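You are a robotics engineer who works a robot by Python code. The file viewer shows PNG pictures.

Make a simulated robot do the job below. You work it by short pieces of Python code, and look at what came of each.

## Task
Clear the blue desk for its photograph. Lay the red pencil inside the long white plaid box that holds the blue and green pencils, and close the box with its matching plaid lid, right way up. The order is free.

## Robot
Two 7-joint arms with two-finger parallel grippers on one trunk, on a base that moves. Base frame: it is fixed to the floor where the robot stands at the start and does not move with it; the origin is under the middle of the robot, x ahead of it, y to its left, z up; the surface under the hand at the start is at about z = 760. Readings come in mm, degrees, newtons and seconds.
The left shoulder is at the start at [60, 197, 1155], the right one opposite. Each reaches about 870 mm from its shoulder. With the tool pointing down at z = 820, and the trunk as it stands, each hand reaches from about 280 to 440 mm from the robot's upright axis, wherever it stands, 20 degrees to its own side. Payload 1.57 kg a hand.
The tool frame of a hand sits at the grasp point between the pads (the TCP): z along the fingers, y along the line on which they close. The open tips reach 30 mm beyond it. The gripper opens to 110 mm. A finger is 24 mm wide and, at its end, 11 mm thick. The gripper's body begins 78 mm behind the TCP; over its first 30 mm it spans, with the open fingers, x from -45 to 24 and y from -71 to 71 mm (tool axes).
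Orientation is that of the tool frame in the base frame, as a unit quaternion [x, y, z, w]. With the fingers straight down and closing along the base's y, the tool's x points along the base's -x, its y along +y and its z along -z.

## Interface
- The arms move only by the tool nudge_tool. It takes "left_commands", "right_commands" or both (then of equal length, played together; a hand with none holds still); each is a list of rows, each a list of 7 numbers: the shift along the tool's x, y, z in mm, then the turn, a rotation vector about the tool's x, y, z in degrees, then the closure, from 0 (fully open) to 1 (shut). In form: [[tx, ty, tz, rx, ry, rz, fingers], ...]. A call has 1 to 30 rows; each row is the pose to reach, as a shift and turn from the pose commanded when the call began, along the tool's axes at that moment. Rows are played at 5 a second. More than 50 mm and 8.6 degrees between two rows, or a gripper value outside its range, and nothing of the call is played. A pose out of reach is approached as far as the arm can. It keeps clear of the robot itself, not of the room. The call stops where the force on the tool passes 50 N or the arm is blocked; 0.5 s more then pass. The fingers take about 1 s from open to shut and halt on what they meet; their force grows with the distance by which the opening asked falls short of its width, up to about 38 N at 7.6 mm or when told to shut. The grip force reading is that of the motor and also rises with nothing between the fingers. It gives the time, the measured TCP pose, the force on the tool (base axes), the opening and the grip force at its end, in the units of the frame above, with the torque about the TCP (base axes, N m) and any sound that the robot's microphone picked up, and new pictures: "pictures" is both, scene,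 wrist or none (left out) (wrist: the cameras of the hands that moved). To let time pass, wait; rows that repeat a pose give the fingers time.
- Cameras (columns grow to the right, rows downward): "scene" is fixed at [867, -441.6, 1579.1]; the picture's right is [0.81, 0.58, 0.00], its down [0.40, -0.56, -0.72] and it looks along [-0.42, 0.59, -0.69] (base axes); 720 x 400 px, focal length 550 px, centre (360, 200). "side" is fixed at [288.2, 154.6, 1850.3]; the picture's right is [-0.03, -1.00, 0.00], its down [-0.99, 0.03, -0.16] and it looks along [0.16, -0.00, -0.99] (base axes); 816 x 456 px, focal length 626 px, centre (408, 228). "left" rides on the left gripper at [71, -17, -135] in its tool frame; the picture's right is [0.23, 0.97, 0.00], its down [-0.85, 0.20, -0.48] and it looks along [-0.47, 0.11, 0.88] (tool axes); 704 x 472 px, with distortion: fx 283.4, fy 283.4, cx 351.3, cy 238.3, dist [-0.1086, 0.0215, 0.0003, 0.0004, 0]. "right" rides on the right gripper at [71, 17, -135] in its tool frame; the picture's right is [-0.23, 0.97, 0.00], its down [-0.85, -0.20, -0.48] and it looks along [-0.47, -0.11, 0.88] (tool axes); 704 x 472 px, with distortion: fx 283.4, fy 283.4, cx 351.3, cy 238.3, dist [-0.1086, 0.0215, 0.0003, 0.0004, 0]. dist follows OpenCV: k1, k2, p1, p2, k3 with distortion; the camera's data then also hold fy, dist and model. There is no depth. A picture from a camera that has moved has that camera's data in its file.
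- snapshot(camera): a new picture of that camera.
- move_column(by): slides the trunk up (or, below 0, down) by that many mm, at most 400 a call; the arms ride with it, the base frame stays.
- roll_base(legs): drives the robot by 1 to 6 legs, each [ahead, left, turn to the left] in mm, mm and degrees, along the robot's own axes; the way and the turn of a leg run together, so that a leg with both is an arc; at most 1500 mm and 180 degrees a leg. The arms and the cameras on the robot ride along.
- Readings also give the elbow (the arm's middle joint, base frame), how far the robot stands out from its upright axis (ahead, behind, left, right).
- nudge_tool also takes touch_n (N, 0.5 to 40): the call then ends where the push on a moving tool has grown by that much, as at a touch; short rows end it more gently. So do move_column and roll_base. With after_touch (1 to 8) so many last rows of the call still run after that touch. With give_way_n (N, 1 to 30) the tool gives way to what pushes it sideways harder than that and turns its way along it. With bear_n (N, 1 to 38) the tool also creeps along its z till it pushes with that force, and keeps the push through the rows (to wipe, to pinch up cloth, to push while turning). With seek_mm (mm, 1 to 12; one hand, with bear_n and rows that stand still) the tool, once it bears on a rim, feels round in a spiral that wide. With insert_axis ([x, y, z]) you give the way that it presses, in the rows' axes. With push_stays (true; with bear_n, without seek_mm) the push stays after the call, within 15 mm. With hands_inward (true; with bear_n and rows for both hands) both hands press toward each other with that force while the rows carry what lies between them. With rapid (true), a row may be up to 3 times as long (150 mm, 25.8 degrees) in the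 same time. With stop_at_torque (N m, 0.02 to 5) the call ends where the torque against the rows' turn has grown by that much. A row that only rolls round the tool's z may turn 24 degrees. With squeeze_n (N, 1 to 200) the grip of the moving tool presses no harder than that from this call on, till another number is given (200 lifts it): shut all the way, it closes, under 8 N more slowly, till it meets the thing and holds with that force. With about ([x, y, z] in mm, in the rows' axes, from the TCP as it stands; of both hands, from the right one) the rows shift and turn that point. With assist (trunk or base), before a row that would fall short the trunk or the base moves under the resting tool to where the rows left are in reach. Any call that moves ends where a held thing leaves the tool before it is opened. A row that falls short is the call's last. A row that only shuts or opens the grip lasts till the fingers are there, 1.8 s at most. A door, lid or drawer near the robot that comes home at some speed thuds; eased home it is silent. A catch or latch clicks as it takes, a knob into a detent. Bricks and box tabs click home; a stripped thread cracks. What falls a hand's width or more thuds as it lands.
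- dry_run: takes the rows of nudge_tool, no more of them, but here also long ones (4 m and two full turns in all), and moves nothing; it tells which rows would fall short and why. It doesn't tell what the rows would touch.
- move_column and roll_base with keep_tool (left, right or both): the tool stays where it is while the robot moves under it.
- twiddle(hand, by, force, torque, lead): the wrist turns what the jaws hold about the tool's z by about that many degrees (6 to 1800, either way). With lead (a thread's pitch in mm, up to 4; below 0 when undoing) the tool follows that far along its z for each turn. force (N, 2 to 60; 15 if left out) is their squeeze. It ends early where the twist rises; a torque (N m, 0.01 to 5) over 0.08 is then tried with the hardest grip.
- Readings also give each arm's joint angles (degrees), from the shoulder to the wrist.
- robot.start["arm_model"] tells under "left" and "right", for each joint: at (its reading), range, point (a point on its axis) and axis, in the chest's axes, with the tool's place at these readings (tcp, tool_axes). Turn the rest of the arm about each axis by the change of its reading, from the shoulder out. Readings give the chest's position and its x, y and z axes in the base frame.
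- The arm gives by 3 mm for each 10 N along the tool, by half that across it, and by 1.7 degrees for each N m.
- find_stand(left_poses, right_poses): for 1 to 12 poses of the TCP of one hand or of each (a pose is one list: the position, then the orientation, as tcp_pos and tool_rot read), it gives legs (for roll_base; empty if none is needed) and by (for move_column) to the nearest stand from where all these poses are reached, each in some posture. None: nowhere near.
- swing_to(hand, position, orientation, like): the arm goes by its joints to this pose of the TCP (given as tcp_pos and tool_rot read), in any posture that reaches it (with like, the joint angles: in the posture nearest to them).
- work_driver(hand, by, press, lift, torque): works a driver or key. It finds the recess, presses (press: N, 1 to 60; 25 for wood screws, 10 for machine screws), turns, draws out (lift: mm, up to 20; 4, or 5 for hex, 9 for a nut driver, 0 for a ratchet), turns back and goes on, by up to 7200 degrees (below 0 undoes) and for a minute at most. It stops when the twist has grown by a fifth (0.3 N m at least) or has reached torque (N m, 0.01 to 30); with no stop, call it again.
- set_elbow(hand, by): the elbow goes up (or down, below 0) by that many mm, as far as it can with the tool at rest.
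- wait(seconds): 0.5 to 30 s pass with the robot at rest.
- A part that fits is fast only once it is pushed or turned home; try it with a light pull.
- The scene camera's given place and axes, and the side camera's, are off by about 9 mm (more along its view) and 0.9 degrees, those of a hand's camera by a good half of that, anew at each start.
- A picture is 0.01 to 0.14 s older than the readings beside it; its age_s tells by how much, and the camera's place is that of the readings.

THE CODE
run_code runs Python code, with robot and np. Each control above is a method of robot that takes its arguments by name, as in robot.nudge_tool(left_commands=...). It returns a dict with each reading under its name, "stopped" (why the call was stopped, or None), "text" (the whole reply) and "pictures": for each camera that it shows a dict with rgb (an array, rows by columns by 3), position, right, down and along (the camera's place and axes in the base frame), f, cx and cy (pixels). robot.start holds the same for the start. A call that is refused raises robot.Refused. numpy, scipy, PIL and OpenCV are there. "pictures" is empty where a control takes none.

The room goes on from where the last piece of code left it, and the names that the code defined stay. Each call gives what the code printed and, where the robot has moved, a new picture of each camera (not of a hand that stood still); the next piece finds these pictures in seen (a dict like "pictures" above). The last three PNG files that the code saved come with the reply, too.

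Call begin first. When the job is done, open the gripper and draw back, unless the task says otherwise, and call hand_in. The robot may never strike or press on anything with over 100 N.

Request:
begin()

```text
The code runs in /workdir/runs/start0.
clock: 0.0
left_tcp_pos: [382.6, 379.4, 1038.5]
left_tool_rot: [-0.001, 1.0, -0.001, -0.001]
left_wrist_force: [-0.3, 0.4, 0.0]
left_ft_torque: [0.03, 0.01, 0.02]
left_width: 110.1
left_finger_force: 0.1
left_joint angles: [28.0, 13.0, -1.6, 115.6, 0.5, 51.3, -29.9]
left_elbow: [150.4, 246.6, 1448.5]
right_tcp_pos: [379.8, -27.6, 997.3]
right_tool_rot: [0.0, 1.0, -0.001, -0.001]
right_wrist_force: [0.1, 0.1, 0.5]
right_ft_torque: [-0.04, 0.01, -0.02]
right_width: 110.1
right_finger_force: 0.1
right_joint angles: [-21.0, 16.7, 7.7, 120.3, -3.3, 43.2, 30.8]
right_elbow: [170.2, -149.8, 1441.8]
trunk travel left (down, up): [-650.0, 340.0]
robot x, y, heading: [0.1, -1.7, 0.0]
stands out: [437.0, 321.0, 450.0, 305.0]
chest position: [2.6, 1.9, 1153.0]
chest axes: [[1.0, 0.0, -0.0017], [0.0, 1.0, -0.0011], [0.0017, 0.0011, 1.0]]
at 0 s; pictures: scene, right, left, side
```

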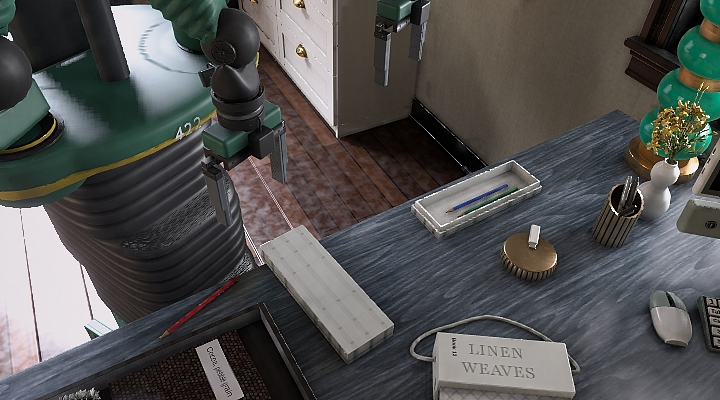

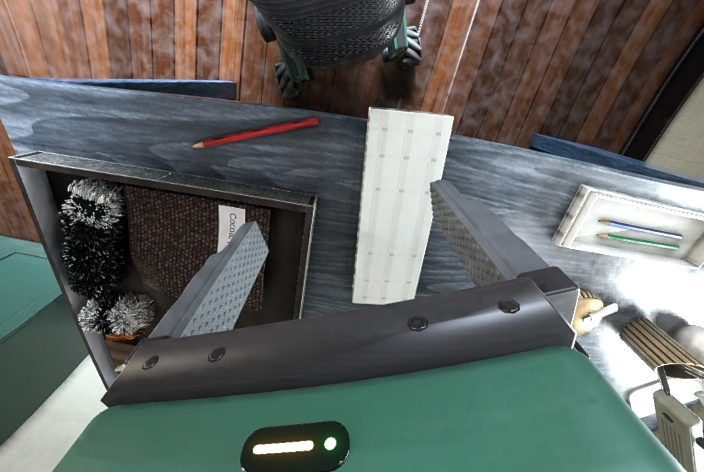

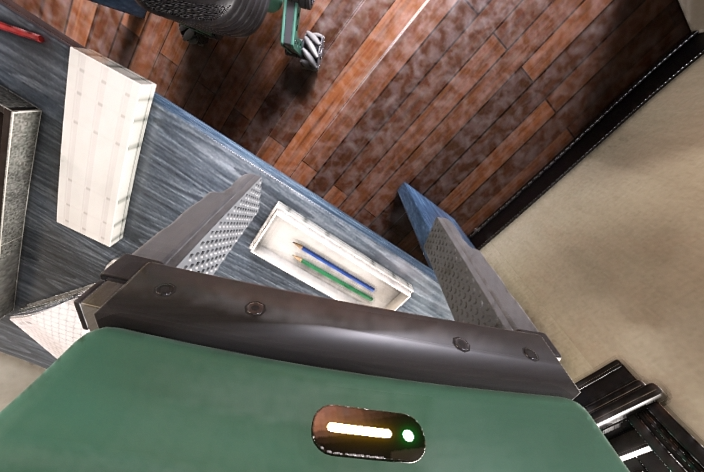

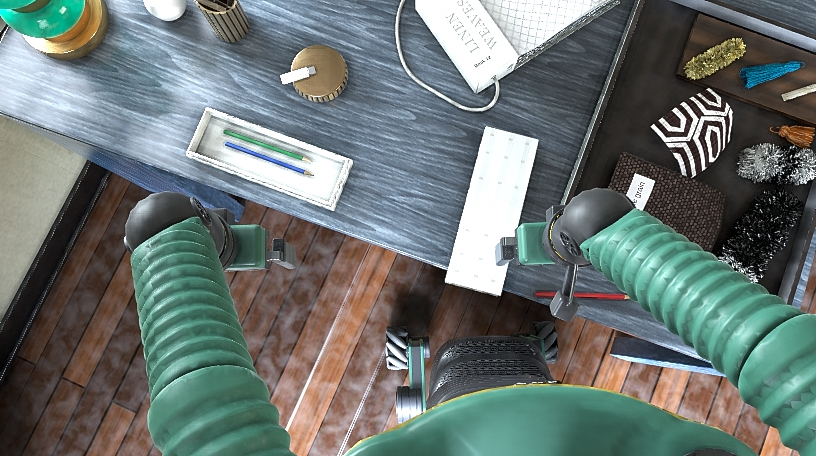

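```python
import numpy as np, cv2
from PIL import Image
from scipy.spatial.transform import Rotation as R
S=robot.start
print(S.keys())
for k,p in S['pictures'].items():
    print(k,{a:(b if a!='rgb' else b.shape) for a,b in p.items()})
def crop(p,x0,y0,x1,y1,s,name,grid=20):
    im=p['rgb'][y0:y1,x0:x1]
    im=cv2.resize(im,None,fx=s,fy=s,interpolation=cv2.INTER_CUBIC).copy()
    if grid:
        for x in range((x0//grid+1)*grid,x1,grid):
            X=int((x-x0+0.5)*s); cv2.line(im,(X,0),(X,8),(255,255,0),1); cv2.putText(im,str(x),(X-12,20),0,0.4,(255,255,0),1)
        for y in range((y0//grid+1)*grid,y1,grid):
            Y=int((y-y0+0.5)*s); cv2.line(im,(0,Y),(8,Y),(255,255,0),1); cv2.putText(im,str(y),(10,Y+4),0,0.4,(255,255,0),1)
    Image.fromarray(im).save(name)
P=S['pictures']
crop(P['scene'],140,140,560,380,3,'a.png')
crop(P['side'],170,90,650,320,3,'b.png')
crop(P['right'],170,90,704,330,3,'c.png')
print(S['arm_model'])
```

```text
dict_keys(['stopped', 'text', 'clock', 'left_tcp_pos', 'left_tool_rot', 'left_wrist_force', 'left_ft_torque', 'left_width', 'left_finger_force', 'left_joint angles', 'left_elbow', 'right_tcp_pos', 'right_tool_rot', 'right_wrist_force', 'right_ft_torque', 'right_width', 'right_finger_force', 'right_joint angles', 'right_elbow', 'trunk travel left (down, up)', 'robot x, y, heading', 'stands out', 'chest position', 'chest axes', 'pictures', 'arm_model'])
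scene {'position': array([ 867. , -441.6, 1579.1]), 'right': array([0.8122, 0.5834, 0.    ]), 'down': array([ 0.4022, -0.5599, -0.7244]), 'along': array([-0.4227,  0.5884, -0.6893]), 'f': 549.5, 'cx': 360.0, 'cy': 200.0, 'age_s': 0.106, 'rgb': (400, 720, 3)}
right {'position': array([ 309.4,  -10.3, 1131.4]), 'right': array([ 0.2279,  0.9736, -0.0024]), 'down': array([ 0.8555, -0.199 ,  0.4781]), 'along': array([ 0.465 , -0.111 , -0.8783]), 'f': 283.4, 'cx': 351.3, 'cy': 238.3, 'fy': 283.4, 'dist': array([-0.1086,  0.0215,  0.0003,  0.0004,  0.    ]), 'model': 'radial', 'age_s': 0.022, 'rgb': (472, 704, 3)}
left {'position': array([ 311.7,  364.1, 1173.8]), 'right': array([-2.276e-01,  9.737e-01, -7.000e-04]), 'down': array([0.8558, 0.2004, 0.4768]), 'along': array([ 0.4644,  0.1079, -0.879 ]), 'f': 283.4, 'cx': 351.3, 'cy': 238.3, 'fy': 283.4, 'dist': array([-0.1086,  0.0215,  0.0003,  0.0004,  0.    ]), 'model': 'radial', 'age_s': 0.045, 'rgb': (472, 704, 3)}
side {'position': array([ 288.2,  154.6, 1850.3]), 'right': array([-0.0267, -0.9996,  0.    ]), 'down': array([-0.9866,  0.0264, -0.1611]), 'along': array([ 0.161 , -0.0043, -0.9869]), 'f': 626.4, 'cx': 408.0, 'cy': 228.0, 'age_s': 0.093, 'rgb': (456, 816, 3)}
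{'left': {'at': [27.96, 13.02, -1.63, 115.61, 0.48, 51.35, -29.86], 'range': [[-129.0, 129.0], [-18.0, 155.0], [-147.0, 147.0], [2.0, 147.0], [-164.0, 164.0], [-115.0, 115.0], [-172.0, 172.0]], 'point': [[58.2, 196.0, -98.7], [58.0, 195.9, 1.3], [76.4, 205.6, 92.1], [149.4, 245.5, 296.1], [235.9, 294.8, 262.3], [378.7, 376.7, 131.3], [378.8, 376.8, 61.3]], 'axis': [[-0.0017, -0.0011, 1.0], [-0.4689, 0.8833, 0.0002], [-0.1973, -0.1045, -0.9748], [-0.4933, 0.8699, 0.0066], [-0.6787, -0.3896, 0.6226], [-0.4978, 0.8673, 0.0], [-0.0023, -0.0013, 1.0]], 'slides': [False, False, False, False, False, False, False], 'tcp': [379.2, 377.0, -111.7], 'tool_axes': [[-1.0, 0.0, -0.0023], [0.0, 1.0, 0.0013], [0.0023, 0.0013, -1.0]]}, 'right': {'at': [-21.04, 16.7, 7.74, 120.29, -3.26, 43.17, 30.83], 'range': [[-129.0, 129.0], [-18.0, 155.0], [-147.0, 147.0], [2.0, 147.0], [-164.0, 164.0], [-115.0, 115.0], [-172.0, 172.0]], 'point': [[58.2, -198.4, -99.2], [58.0, -198.5, 0.8], [82.9, -189.0, 90.2], [170.6, -150.2, 288.5], [252.1, -104.0, 240.8], [376.0, -30.0, 87.7], [376.2, -29.9, 17.7]], 'axis': [[0.0017, 0.0011, -1.0], [-0.3589, 0.9334, 0.0004], [0.2666, 0.1021, 0.9584], [-0.4761, 0.8785, 0.0389], [0.5892, 0.3515, -0.7275], [-0.5125, 0.8587, -0.0002], [0.0024, 0.0012, -1.0]], 'slides': [False, False, False, False, False, False, False], 'tcp': [376.6, -29.7, -155.3], 'tool_axes': [[-1.0, 0.0, -0.0024], [0.0, 1.0, 0.0012], [0.0024, 0.0012, -1.0]]}}
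at 0 s; pictures: a.png, b.png, c.png
```

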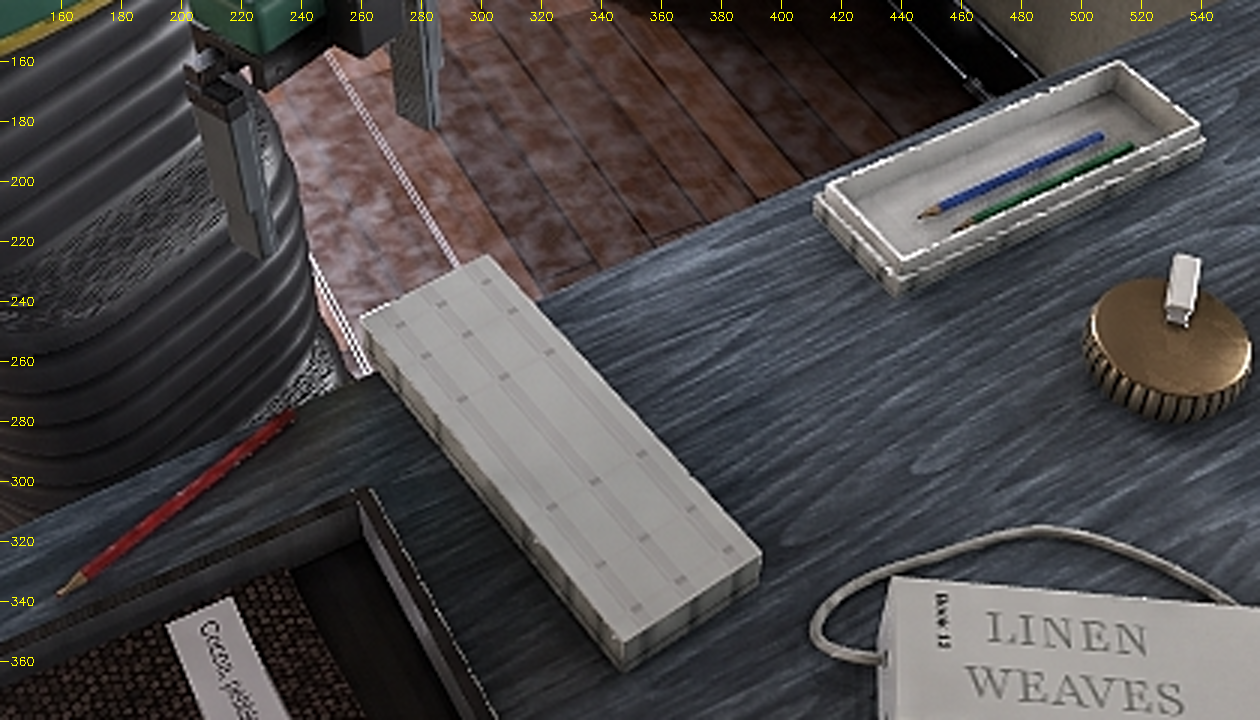

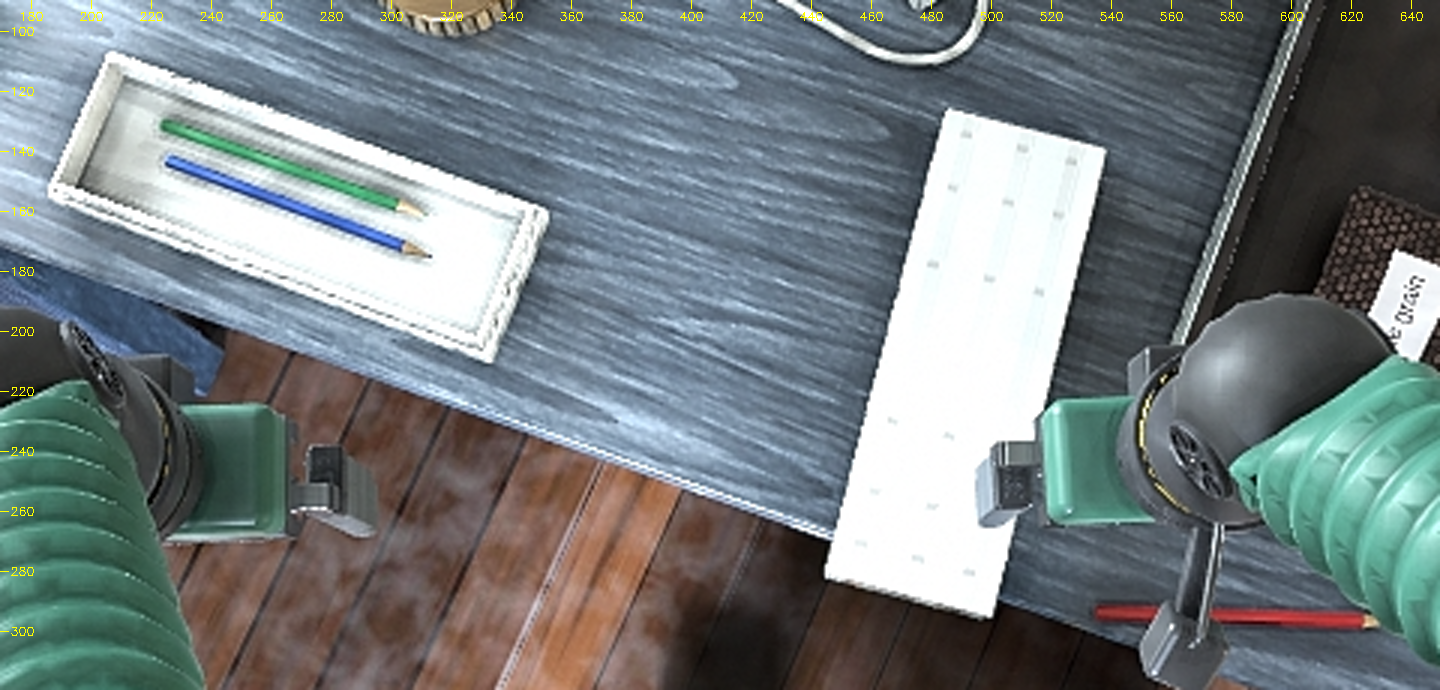

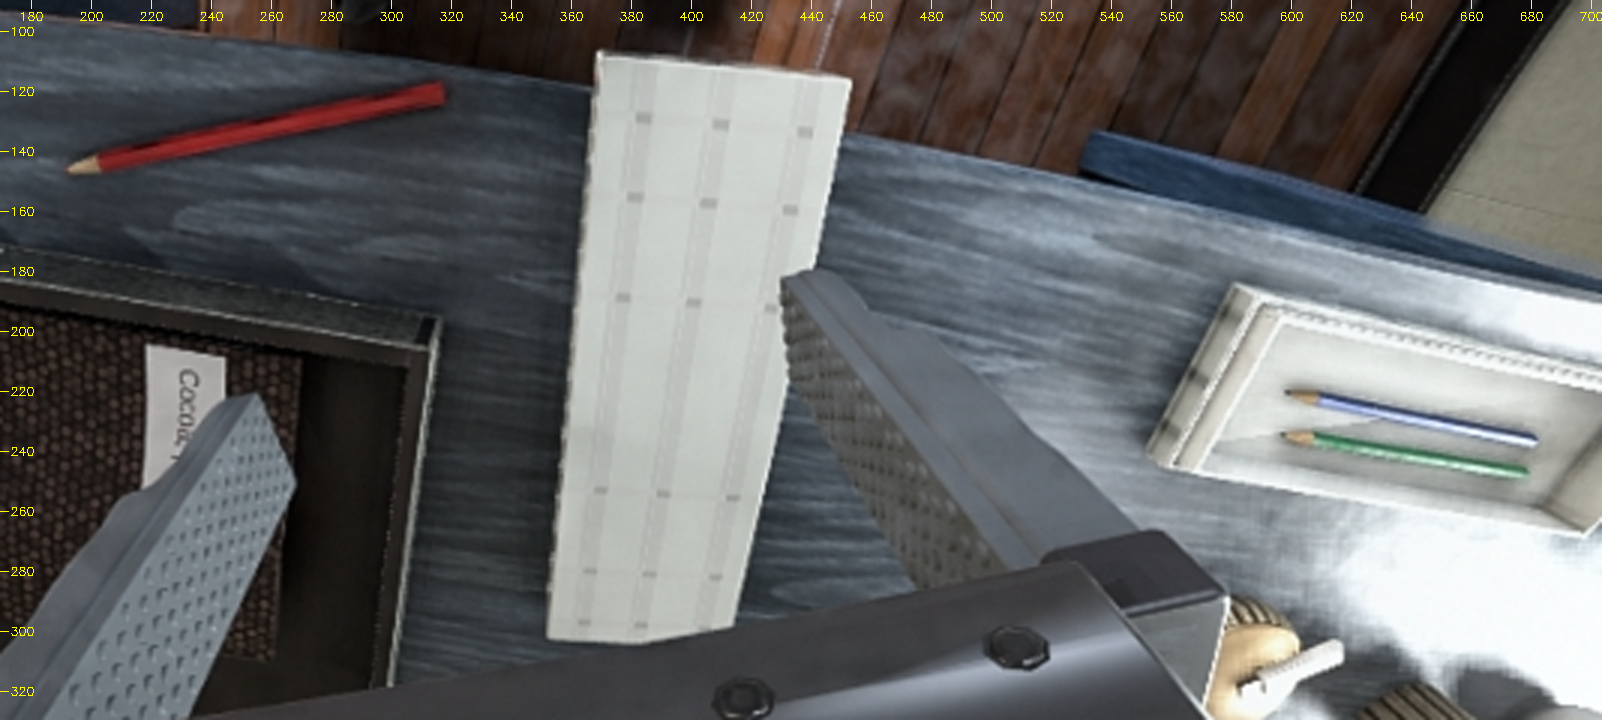

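```python
def ray(p,u,v):
    if 'dist' in p:
        K=np.array([[p['f'],0,p['cx']],[0,p['fy'],p['cy']],[0,0,1]])
        x,y=cv2.undistortPointsIter(np.array([[[u,v]]],float),K,np.array(p['dist'],float),None,None,(3,100,1e-9))[0,0]
    else:
        x=(u-p['cx'])/p['f'];y=(v-p['cy'])/p['f']
    d=np.array(p['along'])+x*np.array(p['right'])+y*np.array(p['down'])
    return np.array(p['position'],float),d/np.linalg.norm(d)
def onz(p,u,v,z):
    o,d=ray(p,u,v); return o+d*(z-o[2])/d[2]
def tri(*obs):
    A=np.zeros((3,3));b=np.zeros(3);rs=[]
    for p,u,v in obs:
        o,d=ray(p,u,v);M=np.eye(3)-np.outer(d,d);A+=M;b+=M@o;rs.append((o,M))
    x=np.linalg.solve(A,b)
    return x,[round(float(np.linalg.norm(M@(x-o))),1) for o,M in rs]
def proj(p,X):
    X=np.atleast_2d(X)-np.array(p['position'])
    c=np.stack([X@p['right'],X@p['down'],X@p['along']],1)
    x=c[:,0]/c[:,2];y=c[:,1]/c[:,2]
    if 'dist' in p:
        k1,k2,p1,p2,k3=p['dist'];r2=x*x+y*y;f=1+k1*r2+k2*r2**2+k3*r2**3
        x,y=x*f+2*p1*x*y+p2*(r2+2*x*x),y*f+p1*(r2+2*y*y)+2*p2*x*y
    return np.stack([p['cx']+p['f']*x,p['cy']+p.get('fy',p['f'])*y],1)
np.set_printoptions(precision=1,suppress=True)
sc,sd,ri,le=P['scene'],P['side'],P['right'],P['left']
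print('pencil butt',tri((sc,237,277.5),(sd,535,293),(ri,317.5,120.5)))
print('pencil tip',tri((sc,158,339),(ri,191.5,147)))
print('lid near-right',tri((sc,259.5,245),(sd,500,295),(ri,368.5,106.5)))
print('lid near-left',tri((sc,302,224),(sd,444.5,281),(ri,453,116),(le,156,85)))
print('lid far-right',tri((sc,347,353),(sd,538,139),(ri,352,302)))
print('lid far-left',tri((sc,393,323),(sd,485,126)))
print('blue tip',tri((sc,445,212),(sd,313,175),(ri,598,220.5)))
print('green tip',tri((sc,457,216),(sd,311,161),(ri,596,234.5)))
print('blue butt',tri((sc,507,184.5),(sd,225,143),(ri,681,236)))
for n,(u,v) in dict(a=(206,107),b=(186,153),c=(333,209),d=(352,160)).items(): print(n,onz(sd,u,v,785))
for n,(u,v) in dict(a=(540,181),b=(512,160),c=(414,202),d=(439,227)).items(): print(n,onz(sc,u,v,790))
crop(le,40,30,430,330,3,'a.png')
crop(sc,400,150,560,250,8,'b.png',10)
```

```text
pencil butt (array([334.7, -61. , 799.5]), [10.3, 9.4, 6.6])
pencil tip (array([ 315.2, -224.9,  787.1]), [11.1, 11.1])
lid near-right (array([332.5,   0.2, 829. ]), [7.0, 8.9, 3.9])
lid near-left (array([356.2,  99.7, 795.4]), [19.0, 14.9, 7.2, 18.8])
lid far-right (array([591.8, -77.8, 812.4]), [9.3, 14.1, 7.8])
lid far-left (array([621.3,   7.9, 823. ]), [9.5, 9.5])
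blue tip (array([550.1, 308.2, 785.8]), [7.1, 10.7, 5.9])
green tip (array([575.5, 311.8, 784.9]), [7.2, 10.8, 6.9])
blue butt (array([614.8, 465.4, 780.9]), [6.3, 9.0, 5.1])
a [689.7 503.4 785. ]
b [605.9 536.4 785. ]
c [498.8 278.9 785. ]
d [585.4 244.9 785. ]
a [664.4 507.4 790. ]
b [585.2 538.4 790. ]
c [477.6 292.5 790. ]
d [555.5 260.3 790. ]
at 0 s; pictures: a.png, b.png
```

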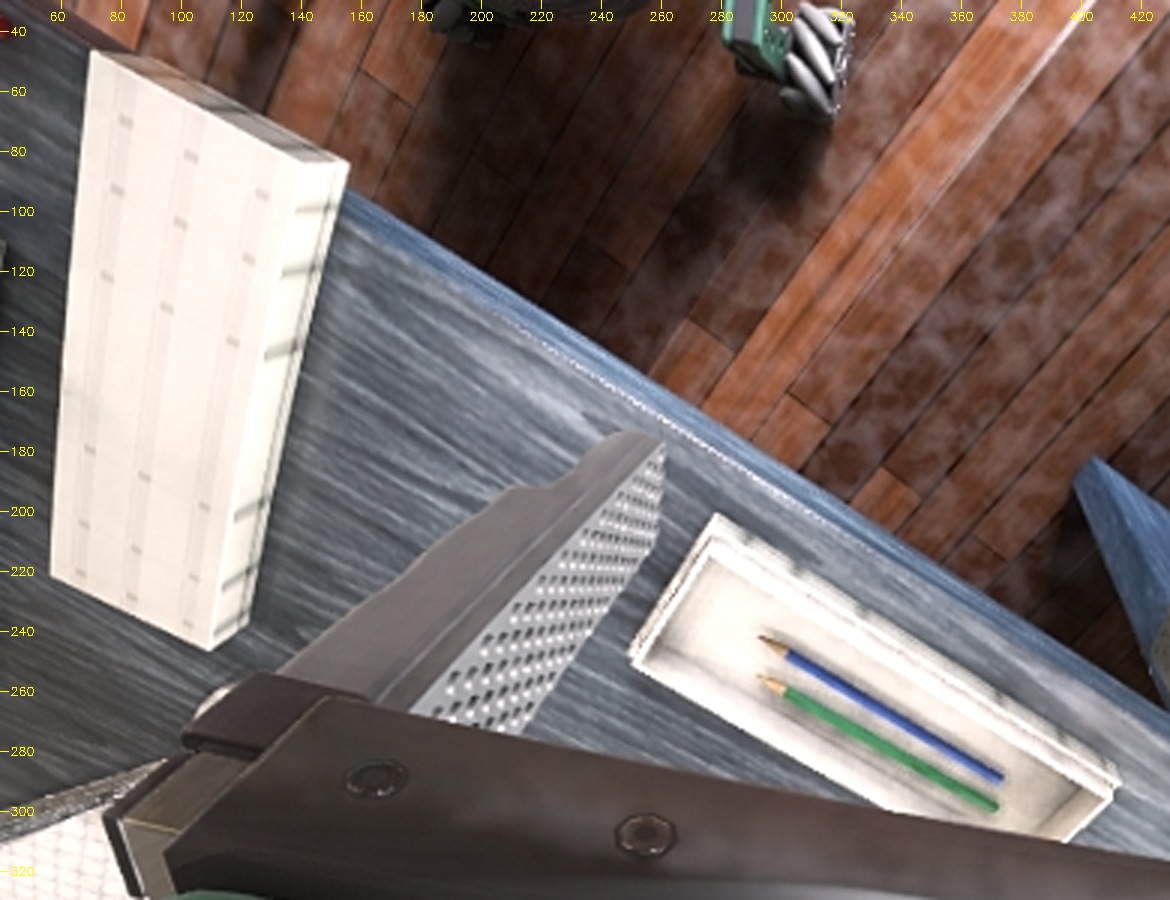

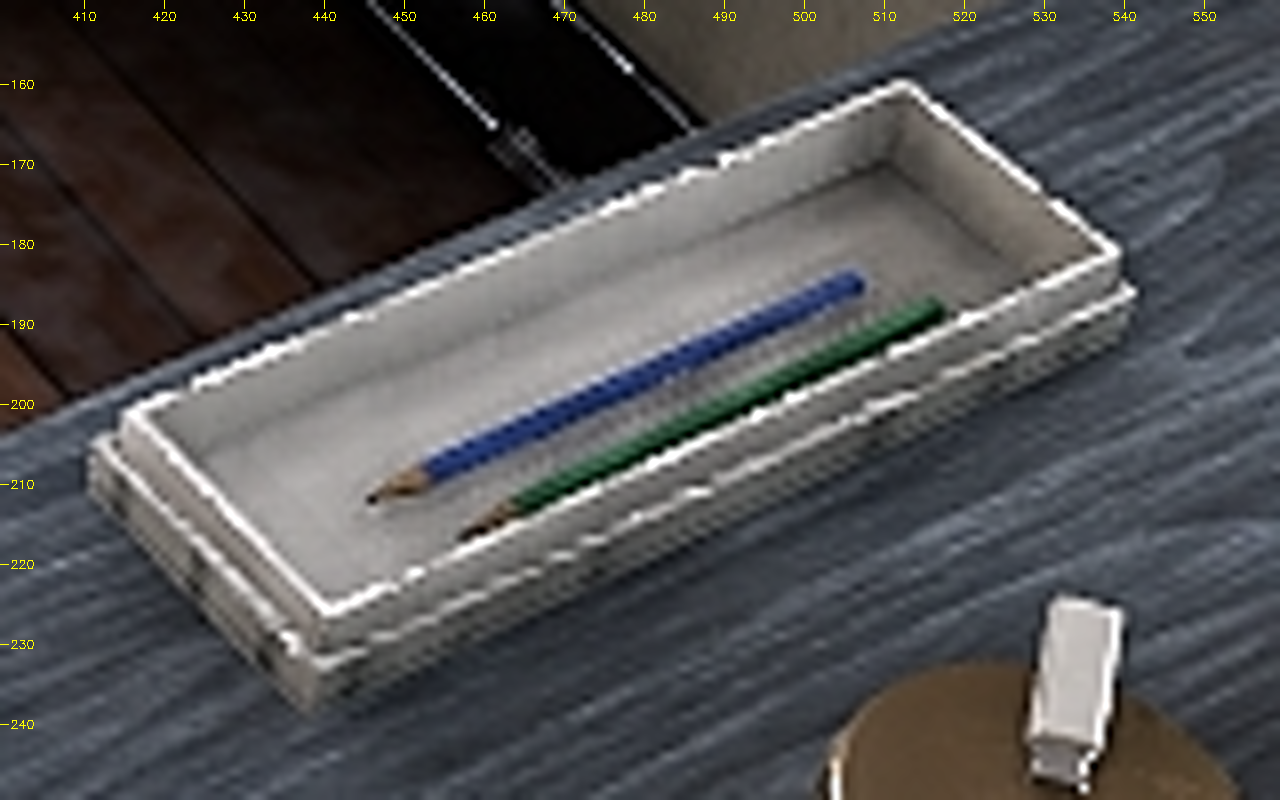

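```python
cur=dict(S)
R0=R.from_quat([0,1,0,0])
def down(yaw,tilt=0,roll=0):
    return R.from_euler('z',yaw,degrees=True)*R0*R.from_euler('yx',[tilt,roll],degrees=True)
def pose(h): return np.array(cur[h+'_tcp_pos'],float),R.from_quat(cur[h+'_tool_rot'])
def rel(h,pos,rot):
    p,r=pose(h); return r.inv().apply(np.array(pos,float)-p),(r.inv()*rot).as_rotvec(degrees=True)
def pl(pos,yaw): return list(map(float,pos))+list(map(float,down(yaw).as_quat()))
tg={'pen+':((325,-143,790),85),'pen-':((325,-143,790),-95),'lid':((475,7,800),-17),'box+':((583,393,800),68),'box-':((583,393,800),-112),'boxup':((583,393,950),68)}
for h in ['left','right']:
    for n,(p,y) in tg.items():
        r=robot.find_stand(**{h+'_poses':[pl(p,y)]})
        print(h,n,r.get('text') if r else r)
for n,(p,y) in tg.items():
    t,w=rel('left',p,down(y))
    r=robot.dry_run(left_commands=[[*t,*w,0]])
    print(n,r['text'])
```

```text
left pen+ legs: [[-150.0, -150.0, 0.0]]
by: 0.0
left pen- legs: [[-150.0, -150.0, 0.0]]
by: 0.0
left lid legs: []
by: 0.0
left box+ legs: [[75.0, 0.0, 0.0]]
by: 0.0
left box- legs: [[75.0, 0.0, 0.0]]
by: 0.0
left boxup legs: [[75.0, 0.0, 0.0]]
by: 0.0
right pen+ legs: []
by: 0.0
right pen- legs: []
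by: 0.0
right lid legs: []
by: 0.0
right box+ legs: [[225.0, 225.0, 0.0]]
by: 0.0
right box- legs: [[225.0, 225.0, 0.0]]
by: 0.0
right boxup legs: [[225.0, 225.0, 0.0]]
by: 0.0
pen+ left hand would fall short: row 1 (row 1: the arm would meet the other arm; short by 247.0 mm and 36.0 degrees; no clear posture reaches the last pose from here; it does with the base 0.0 mm ahead and -200.0 to the left; with assist the robot looks for a place from which the rows are in reach)
pen- left hand would fall short: row 1 (row 1: the arm would meet the other arm; short by 247.0 mm and 41.0 degrees; no clear posture reaches the last pose from here; it does with the base 71.0 mm ahead and -71.0 to the left and the trunk moved by -150.0; with assist the robot looks for a place from which the rows are in reach)
lid every row is in reach
box+ every row is in reach
box- every row is in reach
boxup every row is in reach
at 0 s; pictures: scene, side
```

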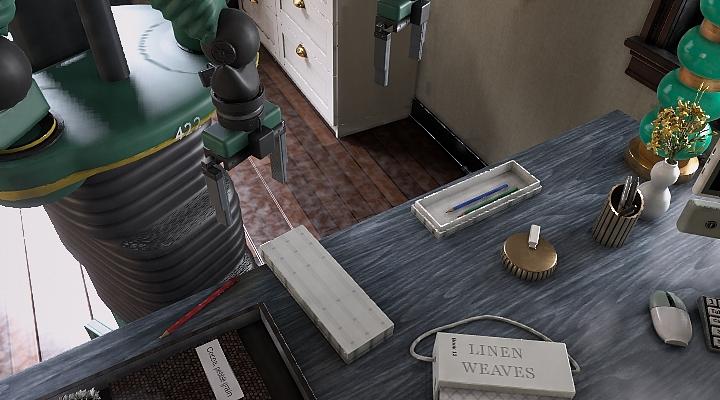

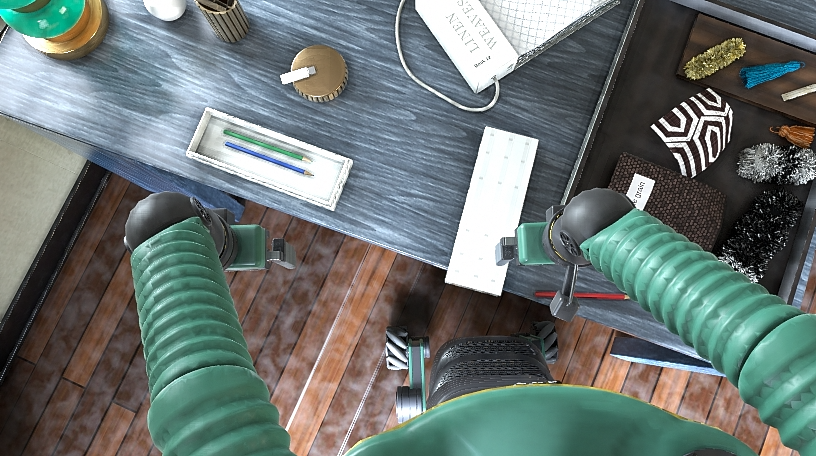

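```python
grip={'left':0.0,'right':0.0}
views=[]
def upd(r):
    for k,v in r.items():
        if k not in('pictures',): cur[k]=v
    return r
def mkrows(h,pos,rot,g=None,step=25,ang=5,hold=1):
    t,w=rel(h,pos,rot)
    n=int(max(1,np.ceil(np.linalg.norm(t)/step),np.ceil(np.linalg.norm(w)/ang)))
    n=min(n,30-hold)
    g=grip[h] if g is None else g
    s=np.arange(1,n+1)/n
    if n>=4:
        e=0.65*s+0.35*(1-np.cos(np.pi*s))/2
        d=np.diff(np.r_[0,e]).max()
        if d*np.linalg.norm(t)<49 and d*np.linalg.norm(w)<8.5: s=e
    return [[*map(float,t*a),*map(float,w*a),g] for a in list(s)+[1]*hold]
def st(h):
    p,r=pose(h); e=(r*R0.inv()).as_euler('ZYX',degrees=True)
    print(h,'p',p,'ypr',np.round(e,2).tolist(),'F',np.array(cur[h+'_wrist_force']),'T',cur[h+'_ft_torque'],'w',cur[h+'_width'],'gf',cur[h+'_finger_force'],'J',np.round(cur[h+'_joint angles']).tolist(),'stop',cur['stopped'])
def go(h,pos,rot,g=None,step=25,ang=5,hold=1,check=True,**kw):
    rows=mkrows(h,pos,rot,g,step,ang,hold)
    if check:
        d=robot.dry_run(**{h+'_commands':rows})['text']
        if 'every row is in reach' not in d: raise RuntimeError(d)
    if g is not None: grip[h]=g
    r=upd(robot.nudge_tool(**{h+'_commands':rows},**kw)); st(h)
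    if r['stopped']: print(r['text'])
    return r
def snap(h,tag=''):
    r=robot.snapshot(camera=h); p=r['pictures'][h]
    if h in('left','right'):
        if h+'_tcp_pos' in r: upd(r)
        p=dict(p); p['tp'],p['tr']=pose(h); p['h']=h; p['tag']=tag; views.append(p)
    return p
for h in('left','right'):
    p=dict(P[h]); p['tp'],p['tr']=pose(h); p['h']=h; p['tag']='start'; views.append(p)
go('right',(470,-10,950),down(-17)); a=snap('right','lid1')
go('right',(430,-120,950),down(30)); b=snap('right','mid')
go('right',(340,-140,930),down(85)); c=snap('right','pen1')
for n,p in zip('abc',(a,b,c)): Image.fromarray(p['rgb']).save(n+'.png')
print(cur['text'])
```

```text
right p [468.6  -9.  950.8] ypr [-17.02, 0.16, 0.32] F [ 0.8  0.8 -0.5] T [0.03, -0.02, 0.02] w 110.1 gf 0.0 J [-22.0, 35.0, 3.0, 101.0, -2.0, 44.0, 43.0] stop None
right p [ 431.4 -121.2  949.1] ypr [29.91, -0.05, -0.25] F [-0.4  0.4  0.4] T [-0.01, -0.04, 0.02] w 110.1 gf 0.1 J [-0.0, 26.0, 13.0, 118.0, -10.0, 37.0, -10.0] stop None
right p [ 340.  -139.5  931.5] ypr [85.06, 0.15, -0.17] F [-0.3 -0.3  0.4] T [0.01, 0.0, -0.01] w 110.1 gf 0.1 J [12.0, 18.0, 26.0, 139.0, -19.0, 25.0, -56.0] stop None
clock: 7.5
left_tcp_pos: [382.4, 379.7, 1040.6]
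left_tool_rot: [-0.001, 1.0, -0.001, -0.001]
left_wrist_force: [0.0, -0.5, -0.3]
left_ft_torque: [-0.01, -0.04, 0.0]
left_width: 110.1
left_finger_force: 0.0
left_joint angles: [28.0, 13.1, -1.7, 115.4, 0.5, 51.5, -30.0]
left_elbow: [152.5, 246.6, 1449.1]
right_tcp_pos: [340.0, -139.5, 931.5]
right_tool_rot: [-0.676, 0.737, -0.002, 0.0]
right_wrist_force: [-0.3, -0.3, 0.4]
right_ft_torque: [0.01, 0.0, -0.01]
right_width: 110.1
right_finger_force: 0.1
right_joint angles: [12.4, 18.3, 25.7, 139.0, -19.0, 25.4, -55.6]
right_elbow: [186.5, -209.7, 1442.1]
right joints allow a turn about the tool's z of: [220.0, -160.0]
trunk travel left (down, up): [-650.0, 340.0]
robot x, y, heading: [0.1, -1.7, 0.0]
stands out: [438.0, 321.0, 451.0, 305.0]
chest position: [1.9, 0.4, 1154.6]
chest axes: [[1.0, 0.0, -0.0016], [0.0, 1.0, -0.0006], [0.0016, 0.0006, 1.0]]
at 8 s; pictures: scene, right, side, a.png, b.png, c.png
```

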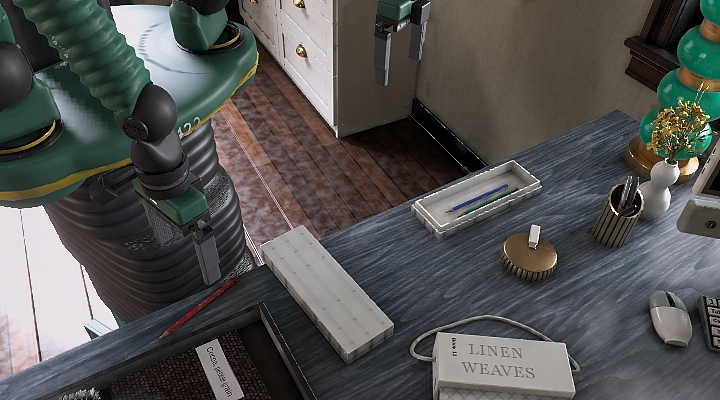

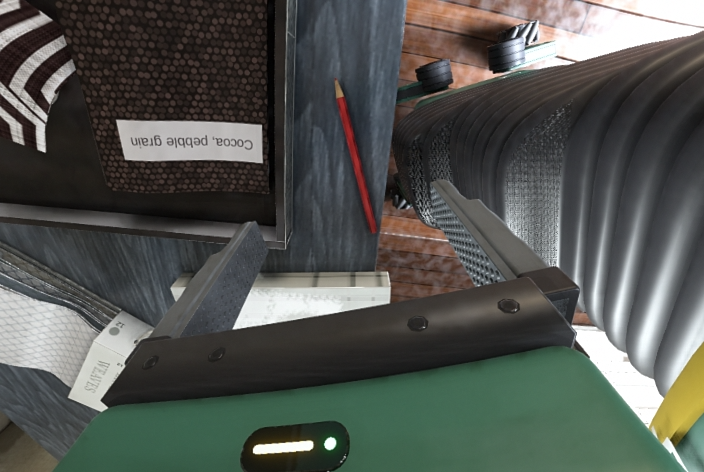

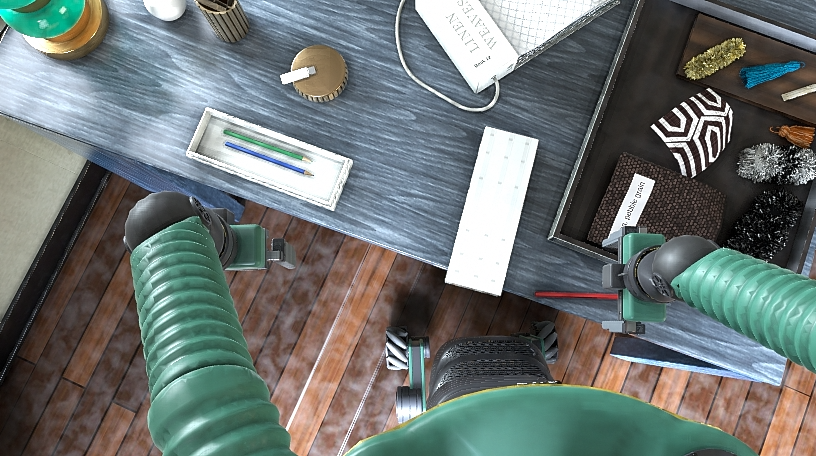

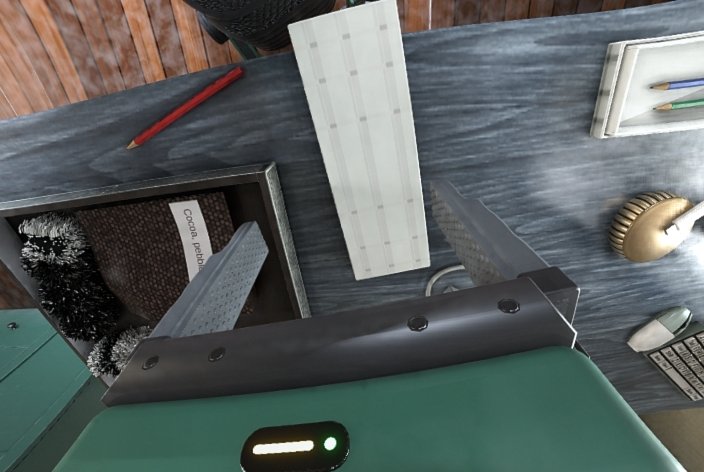

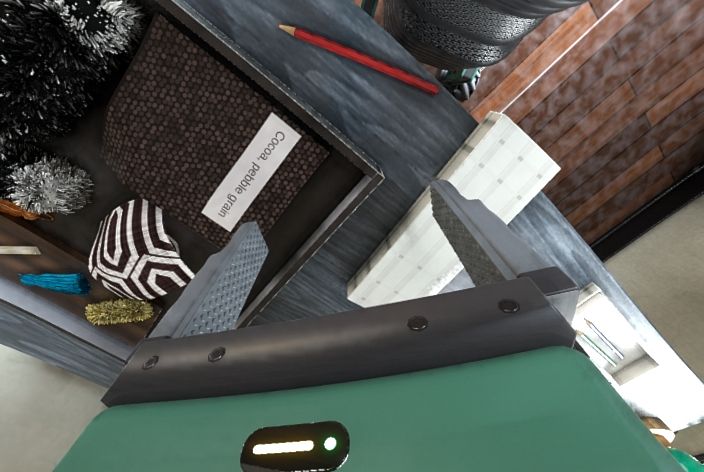

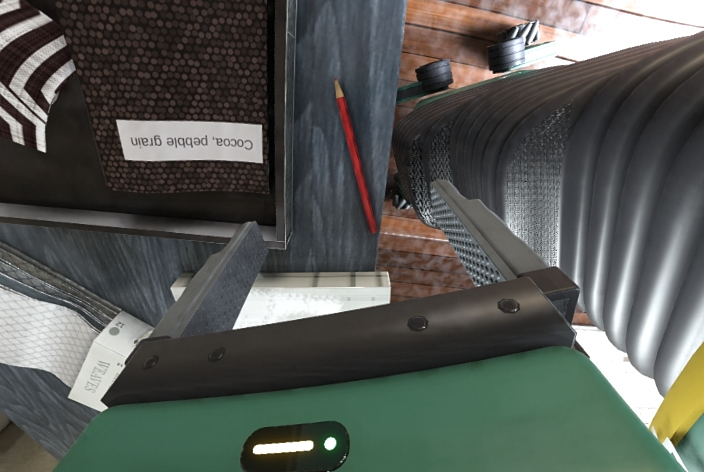

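```python
go('right',(380,-140,900),down(60)); snap('right','x1')
go('right',(440,-170,920),down(20,-12,0)); snap('right','x2')
go('right',(440,-120,930),down(-10,10,8)); snap('right','x3')
go('right',(470,-200,960),down(-35,0,-10)); snap('right','x4')
go('right',(420,-220,980),down(0)); snap('right','x5')
from scipy.optimize import least_squares
from scipy.sparse import lil_matrix
def handmask(h):
    m=np.full((472,704),255,np.uint8)
    if h=='right':
        pts=[(40,472),(95,395),(145,320),(205,250),(245,212),(275,240),(265,280),(245,320),(470,280),(425,215),(422,172),(455,172),(560,260),(588,285),(588,345),(704,472)]
    else:
        pts=[(0,405),(75,320),(72,290),(110,250),(200,185),(250,168),(270,175),(268,215),(225,268),(440,308),(412,250),(432,210),(460,215),(570,325),(590,395),(670,472),(0,472)]
    cv2.fillPoly(m,[np.array(pts,np.int32)],0); return m
sift=cv2.SIFT_create(4000,contrastThreshold=0.02)
def feats(p):
    if 'kp' not in p:
        g=cv2.cvtColor(p['rgb'],cv2.COLOR_RGB2GRAY)
        g=cv2.createCLAHE(2.0,(6,6)).apply(g)
        k,d=sift.detectAndCompute(g,handmask(p['h'])); p['kp']=np.array([q.pt for q in k])-0.25; p['des']=d
        K=np.array([[p['f'],0,p['cx']],[0,p['fy'],p['cy']],[0,0,1]])
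        p['n']=cv2.undistortPointsIter(p['kp'].reshape(-1,1,2),K,np.array(p['dist'],float),None,None,(3,100,1e-9))[:,0]
def camR(p): 
    M=np.stack([p['right'],p['down'],p['along']],1); return R.from_matrix(M)
def matches(vs):
    out=[];bf=cv2.BFMatcher()
    for i in range(len(vs)):
        feats(vs[i])
    for i in range(len(vs)):
        for j in range(i+1,len(vs)):
            m=[a for a,b in bf.knnMatch(vs[i]['des'],vs[j]['des'],k=2) if a.distance<0.72*b.distance]
            if len(m)<8: continue
            ia=np.array([a.queryIdx for a in m]);ib=np.array([a.trainIdx for a in m])
            out.append((i,j,vs[i]['n'][ia],vs[j]['n'][ib]))
    return out
def cpose(p,x,dx=None):
    Rc=camR(p); o=np.array(p['position'])+Rc.apply(x[:3]); Rc=Rc*R.from_rotvec(x[3:6],degrees=True)
    if dx is not None: o=o+dx[:3]; Rc=R.from_rotvec(dx[3:],degrees=True)*Rc
    return o,Rc
def epi(oa,Ra,ob,Rb,na,nb):
    da=Ra.apply(np.c_[na,np.ones(len(na))]);db=Rb.apply(np.c_[nb,np.ones(len(nb))])
    da/=np.linalg.norm(da,axis=1)[:,None];db/=np.linalg.norm(db,axis=1)[:,None]
    b=ob-oa;n=np.cross(da,db);nn=np.linalg.norm(n,axis=1)
    ta=np.einsum('ij,ij->i',np.cross(b,db),n)/nn**2;tb=np.einsum('ij,ij->i',np.cross(b,da),n)/nn**2
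    e=(n@b)/np.sqrt(np.sum(np.cross(b,da)**2,1)+np.sum(np.cross(b,db)**2,1))*283
    return e,oa+da*ta[:,None],ta,tb
def calib(vs,ps=0.3,rs=0.05):
    ms=matches(vs);x=np.zeros(6+6*len(vs))
    for th in (8,3,1.2,1.0):
        cs=[cpose(v,x,x[6+6*i:12+6*i]) for i,v in enumerate(vs)];use=[]
        for i,j,na,nb in ms:
            e,X,ta,tb=epi(*cs[i],*cs[j],na,nb);k=(abs(e)<th)&(ta>50)&(tb>50)&(X[:,2]>700)&(X[:,2]<900)
            if k.sum()>=4: use.append((i,j,na[k],nb[k]))
        def f(x):
            cs=[cpose(v,x,x[6+6*i:12+6*i]) for i,v in enumerate(vs)]
            r=[epi(*cs[i],*cs[j],na,nb)[0]/0.5 for i,j,na,nb in use]
            d=x[6:].reshape(-1,6)
            return np.concatenate(r+[x[:3]/4,x[3:6]/0.5,(d[:,:3]/ps).ravel(),(d[:,3:]/rs).ravel()])
        s=least_squares(f,x,loss='soft_l1',f_scale=1.5);x=s.x
        print(th,sum(len(u[2]) for u in use),np.round(x[:6],2).tolist(),round(float(np.sqrt(np.mean(s.fun**2))*0.5),3))
    C=np.linalg.inv(s.jac.T@s.jac);print('sd',np.round(np.sqrt(np.diag(C))[:6],2).tolist())
    cs=[cpose(v,x,x[6+6*i:12+6*i]) for i,v in enumerate(vs)]
    X=np.concatenate([epi(*cs[i],*cs[j],na,nb)[1] for i,j,na,nb in use])
    print(np.round(x[6:].reshape(-1,6),2).tolist())
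    return x,X
vr=[v for v in views if v['h']=='right']
xr,Xr=calib(vr)
print(np.histogram(Xr[:,2],np.arange(740,830,3)))
```

```text
right p [ 379.3 -142.1  899. ] ypr [60.0, -0.07, 0.36] F [ 1.9 -0.6  0. ] T [0.01, -0.04, 0.0] w 110.1 gf 0.1 J [4.0, 28.0, 16.0, 131.0, -18.0, 23.0, -34.0] stop None
right p [ 439.7 -168.6  921.5] ypr [20.25, -12.04, 0.18] F [-0.2 -0.8 -0.1] T [-0.02, 0.02, 0.0] w 110.1 gf 0.0 J [8.0, 25.0, 11.0, 129.0, -3.0, 15.0, -17.0] stop None
right p [ 440.  -118.9  929.3] ypr [-11.83, 9.87, -8.55] F [0.3 0.4 0.3] T [0.01, -0.04, 0.0] w 110.1 gf 0.0 J [-18.0, 37.0, -5.0, 104.0, -1.0, 52.0, 25.0] stop None
right p [ 471.6 -201.5  959.3] ypr [-35.05, -0.02, 10.23] F [ 0.1 -0.7  0.5] T [-0.04, -0.02, 0.02] w 110.1 gf 0.1 J [3.0, 26.0, -3.0, 116.0, 18.0, 35.0, 14.0] stop None
right p [ 419.1 -220.3  979.6] ypr [0.23, 0.11, 0.23] F [-0.3  0.2 -0.6] T [0.0, 0.02, 0.01] w 110.1 gf 0.0 J [2.0, 18.0, -2.0, 122.0, 1.0, 40.0, -5.0] stop None
8 15114 [5.08, -4.06, 1.82, -0.32, 0.21, -0.03] 0.382
3 15070 [5.16, -4.02, 1.89, -0.3, 0.2, -0.06] 0.189
1.2 15003 [5.17, -4.07, 1.95, -0.31, 0.2, -0.06] 0.139
1.0 14981 [5.15, -4.05, 1.96, -0.31, 0.2, -0.05] 0.132
sd [0.36, 0.62, 1.04, 0.04, 0.07, 0.11]
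[[-0.28, 0.58, -0.16, 0.07, 0.04, -0.02], [0.42, -0.19, -0.11, -0.0, -0.06, 0.1], [-0.72, 0.01, 0.66, 0.03, 0.05, 0.01], [1.04, -0.44, 0.26, -0.01, -0.05, 0.01], [-0.16, 0.68, -0.28, 0.0, 0.0, -0.0], [-0.07, 0.15, -0.04, -0.01, -0.0, 0.13], [-0.25, -0.16, 0.44, -0.01, -0.01, -0.06], [-0.0, -0.35, -0.58, -0.03, 0.09, -0.11], [0.54, 0.04, -0.01, -0.02, -0.05, -0.0]]
(array([   7,   11,   18,   52,  308, 2209,  206,   62,   20,   18,   14,
          7,    7,   21,  161, 3831, 1564, 1142,  828,  608,  605,  568,
        575, 1356,  569,   83,   32,   39,   23]), array([740, 743, 746, 749, 752, 755, 758, 761, 764, 767, 770, 773, 776,
       779, 782, 785, 788, 791, 794, 797, 800, 803, 806, 809, 812, 815,
       818, 821, 824, 827]))
at 18 s; pictures: scene, right, side
```

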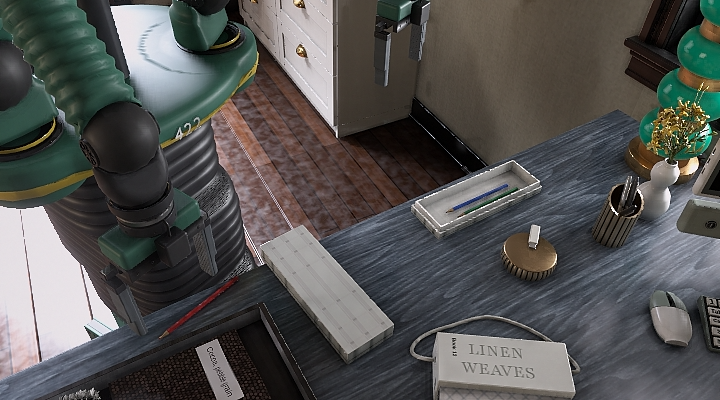

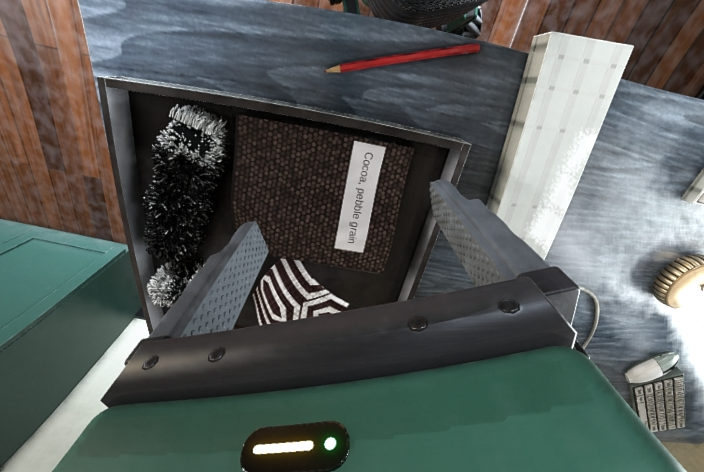

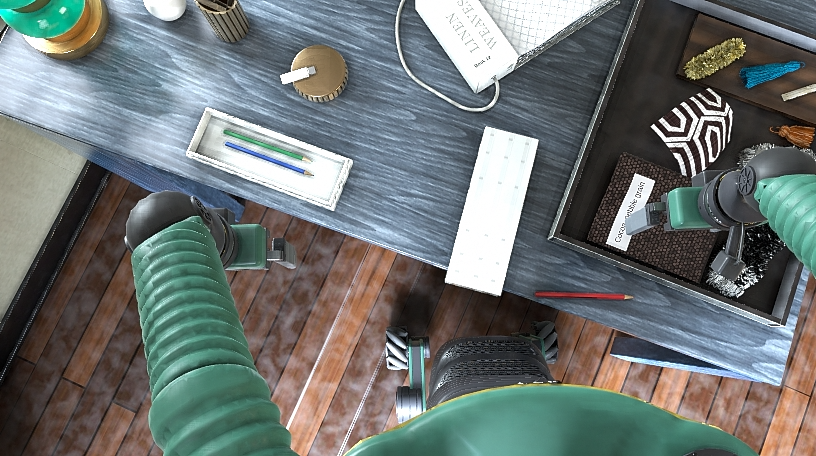

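```python
def fixed(p,x,dx=None):
    o,Rc=cpose(p,x,dx);M=Rc.as_matrix();q=dict(p);q['position']=o;q['right'],q['down'],q['along']=M[:,0],M[:,1],M[:,2];return q
VR=[fixed(v,xr,xr[6+6*i:12+6*i]) for i,v in enumerate(vr)]
def ortho(p,c,yaw,z,L,W,s=3,grid=20):
    a=np.radians(yaw);ex=np.array([np.cos(a),np.sin(a),0]);ey=np.array([-np.sin(a),np.cos(a),0])
    us=(np.arange(int(L*s))+0.5)/s-L/2;vs=W/2-(np.arange(int(W*s))+0.5)/s
    U,V=np.meshgrid(us,vs);X=np.array([c[0],c[1],z])+U[...,None]*ex+V[...,None]*ey
    uv=proj(p,X.reshape(-1,3)).reshape(*U.shape,2).astype(np.float32)
    im=cv2.remap(p['rgb'],uv[...,0],uv[...,1],cv2.INTER_CUBIC)
    if grid:
        for u in np.arange(-(L//2//grid)*grid,L/2,grid):
            x=int((u+L/2)*s);cv2.line(im,(x,0),(x,8),(255,255,0),1);cv2.putText(im,str(int(u)),(x-12,20),0,0.35,(255,255,0),1)
        for v in np.arange(-(W//2//grid)*grid,W/2,grid):
            y=int((W/2-v)*s);cv2.line(im,(0,y),(8,y),(255,255,0),1);cv2.putText(im,str(int(v)),(10,y+4),0,0.35,(255,255,0),1)
    return im
def redline(p):
    im=p['rgb'].astype(float);m=((im[...,0]>1.9*im[...,1])&(im[...,0]>1.9*im[...,2])&(im[...,0]>70)&(abs(im[...,1]-im[...,2])<14)).astype(np.uint8)
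    m=cv2.morphologyEx(m,cv2.MORPH_CLOSE,np.ones((3,3),np.uint8))
    n,l,s,c=cv2.connectedComponentsWithStats(m);k=1+np.argmax(s[1:,4]);v,u=np.nonzero(l==k);return np.c_[u,v].astype(float)
for z in (758,761,764):
  print('z',z)
  for p in VR:
    uv=redline(p);X=np.array([onz(p,u,v,z) for u,v in uv])[:,:2]
    c=X.mean(0);d=np.linalg.svd(X-c,full_matrices=False)[2][0];d*=np.sign(d[1]);t=(X-c)@d
    print(p['tag'],len(uv),c+d*t.min(),c+d*t.max(),round(np.degrees(np.arctan2(d[1],d[0])),1),round(np.ptp((X-c)@[d[1],-d[0]]),1))
print(np.median(Xr[(Xr[:,2]>750)&(Xr[:,2]<762),2]))
k=(Xr[:,2]>752)&(Xr[:,2]<761);print(np.linalg.lstsq(np.c_[Xr[k,:2]-[400,-100],np.ones(k.sum())],Xr[k,2],rcond=None)[0].tolist())
Image.fromarray(np.vstack([ortho(VR[i],(475,7),-17,785,340,140,3) for i in (0,1,6)])).save('a.png')
Image.fromarray(np.vstack([ortho(VR[i],(325,-143),85,761,260,140,3) for i in (0,3,4)])).save('b.png')
```

```text
z 758
start 768 [ 325.4 -206.7] [335.1 -52.7] 86.4 8.9
lid1 1075 [ 324.8 -207.4] [334.3 -53.1] 86.5 9.1
mid 1428 [ 325.  -204.8] [334.8 -51.1] 86.4 9.1
pen1 1091 [ 325.2 -204. ] [335.  -49.9] 86.3 9.3
x1 1374 [ 325.1 -204.1] [334.8 -55.7] 86.3 8.8
x2 1577 [ 328.4 -175. ] [334.3 -49.2] 87.3 10.1
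x3 1232 [ 324.8 -206. ] [334.5 -52.1] 86.4 8.9
x4 958 [ 324.7 -204.7] [ 331.5 -104.3] 86.1 8.9
x5 1163 [ 325.2 -203.7] [334.9 -50.2] 86.4 9.0
z 761
start 768 [ 325.3 -205.1] [334.9 -52.3] 86.4 8.8
lid1 1075 [ 325.6 -205.1] [335.  -52.3] 86.5 9.0
mid 1428 [ 325.3 -204.1] [335.  -51.9] 86.4 9.0
pen1 1091 [ 325.1 -204. ] [334.8 -51.5] 86.3 9.2
x1 1374 [ 325.1 -204. ] [334.7 -57.3] 86.3 8.7
x2 1577 [ 328.6 -175.1] [334.4 -50.6] 87.3 10.0
x3 1232 [ 325.6 -204.6] [335.1 -52.2] 86.4 8.8
x4 958 [ 325.5 -204.3] [ 332.2 -104.8] 86.1 8.9
x5 1163 [ 325.4 -203.6] [335.  -51.4] 86.4 8.9
z 764
start 768 [ 325.2 -203.5] [334.7 -51.9] 86.4 8.8
lid1 1075 [ 326.3 -202.9] [335.6 -51.5] 86.5 8.9
mid 1428 [ 325.6 -203.5] [335.2 -52.7] 86.4 8.9
pen1 1091 [ 324.9 -204. ] [334.6 -53. ] 86.3 9.1
x1 1374 [ 325.1 -203.9] [334.6 -58.8] 86.3 8.6
x2 1577 [ 328.7 -175.2] [334.4 -52.1] 87.3 9.9
x3 1232 [ 326.3 -203.3] [335.8 -52.4] 86.4 8.7
x4 958 [ 326.2 -203.9] [ 332.9 -105.3] 86.1 8.8
x5 1163 [ 325.6 -203.6] [335.1 -52.7] 86.4 8.9
756.3491346477629
[0.00039350428689339254, -0.000987352996418167, 756.3054210560509]
at 18 s; pictures: a.png, b.png
```

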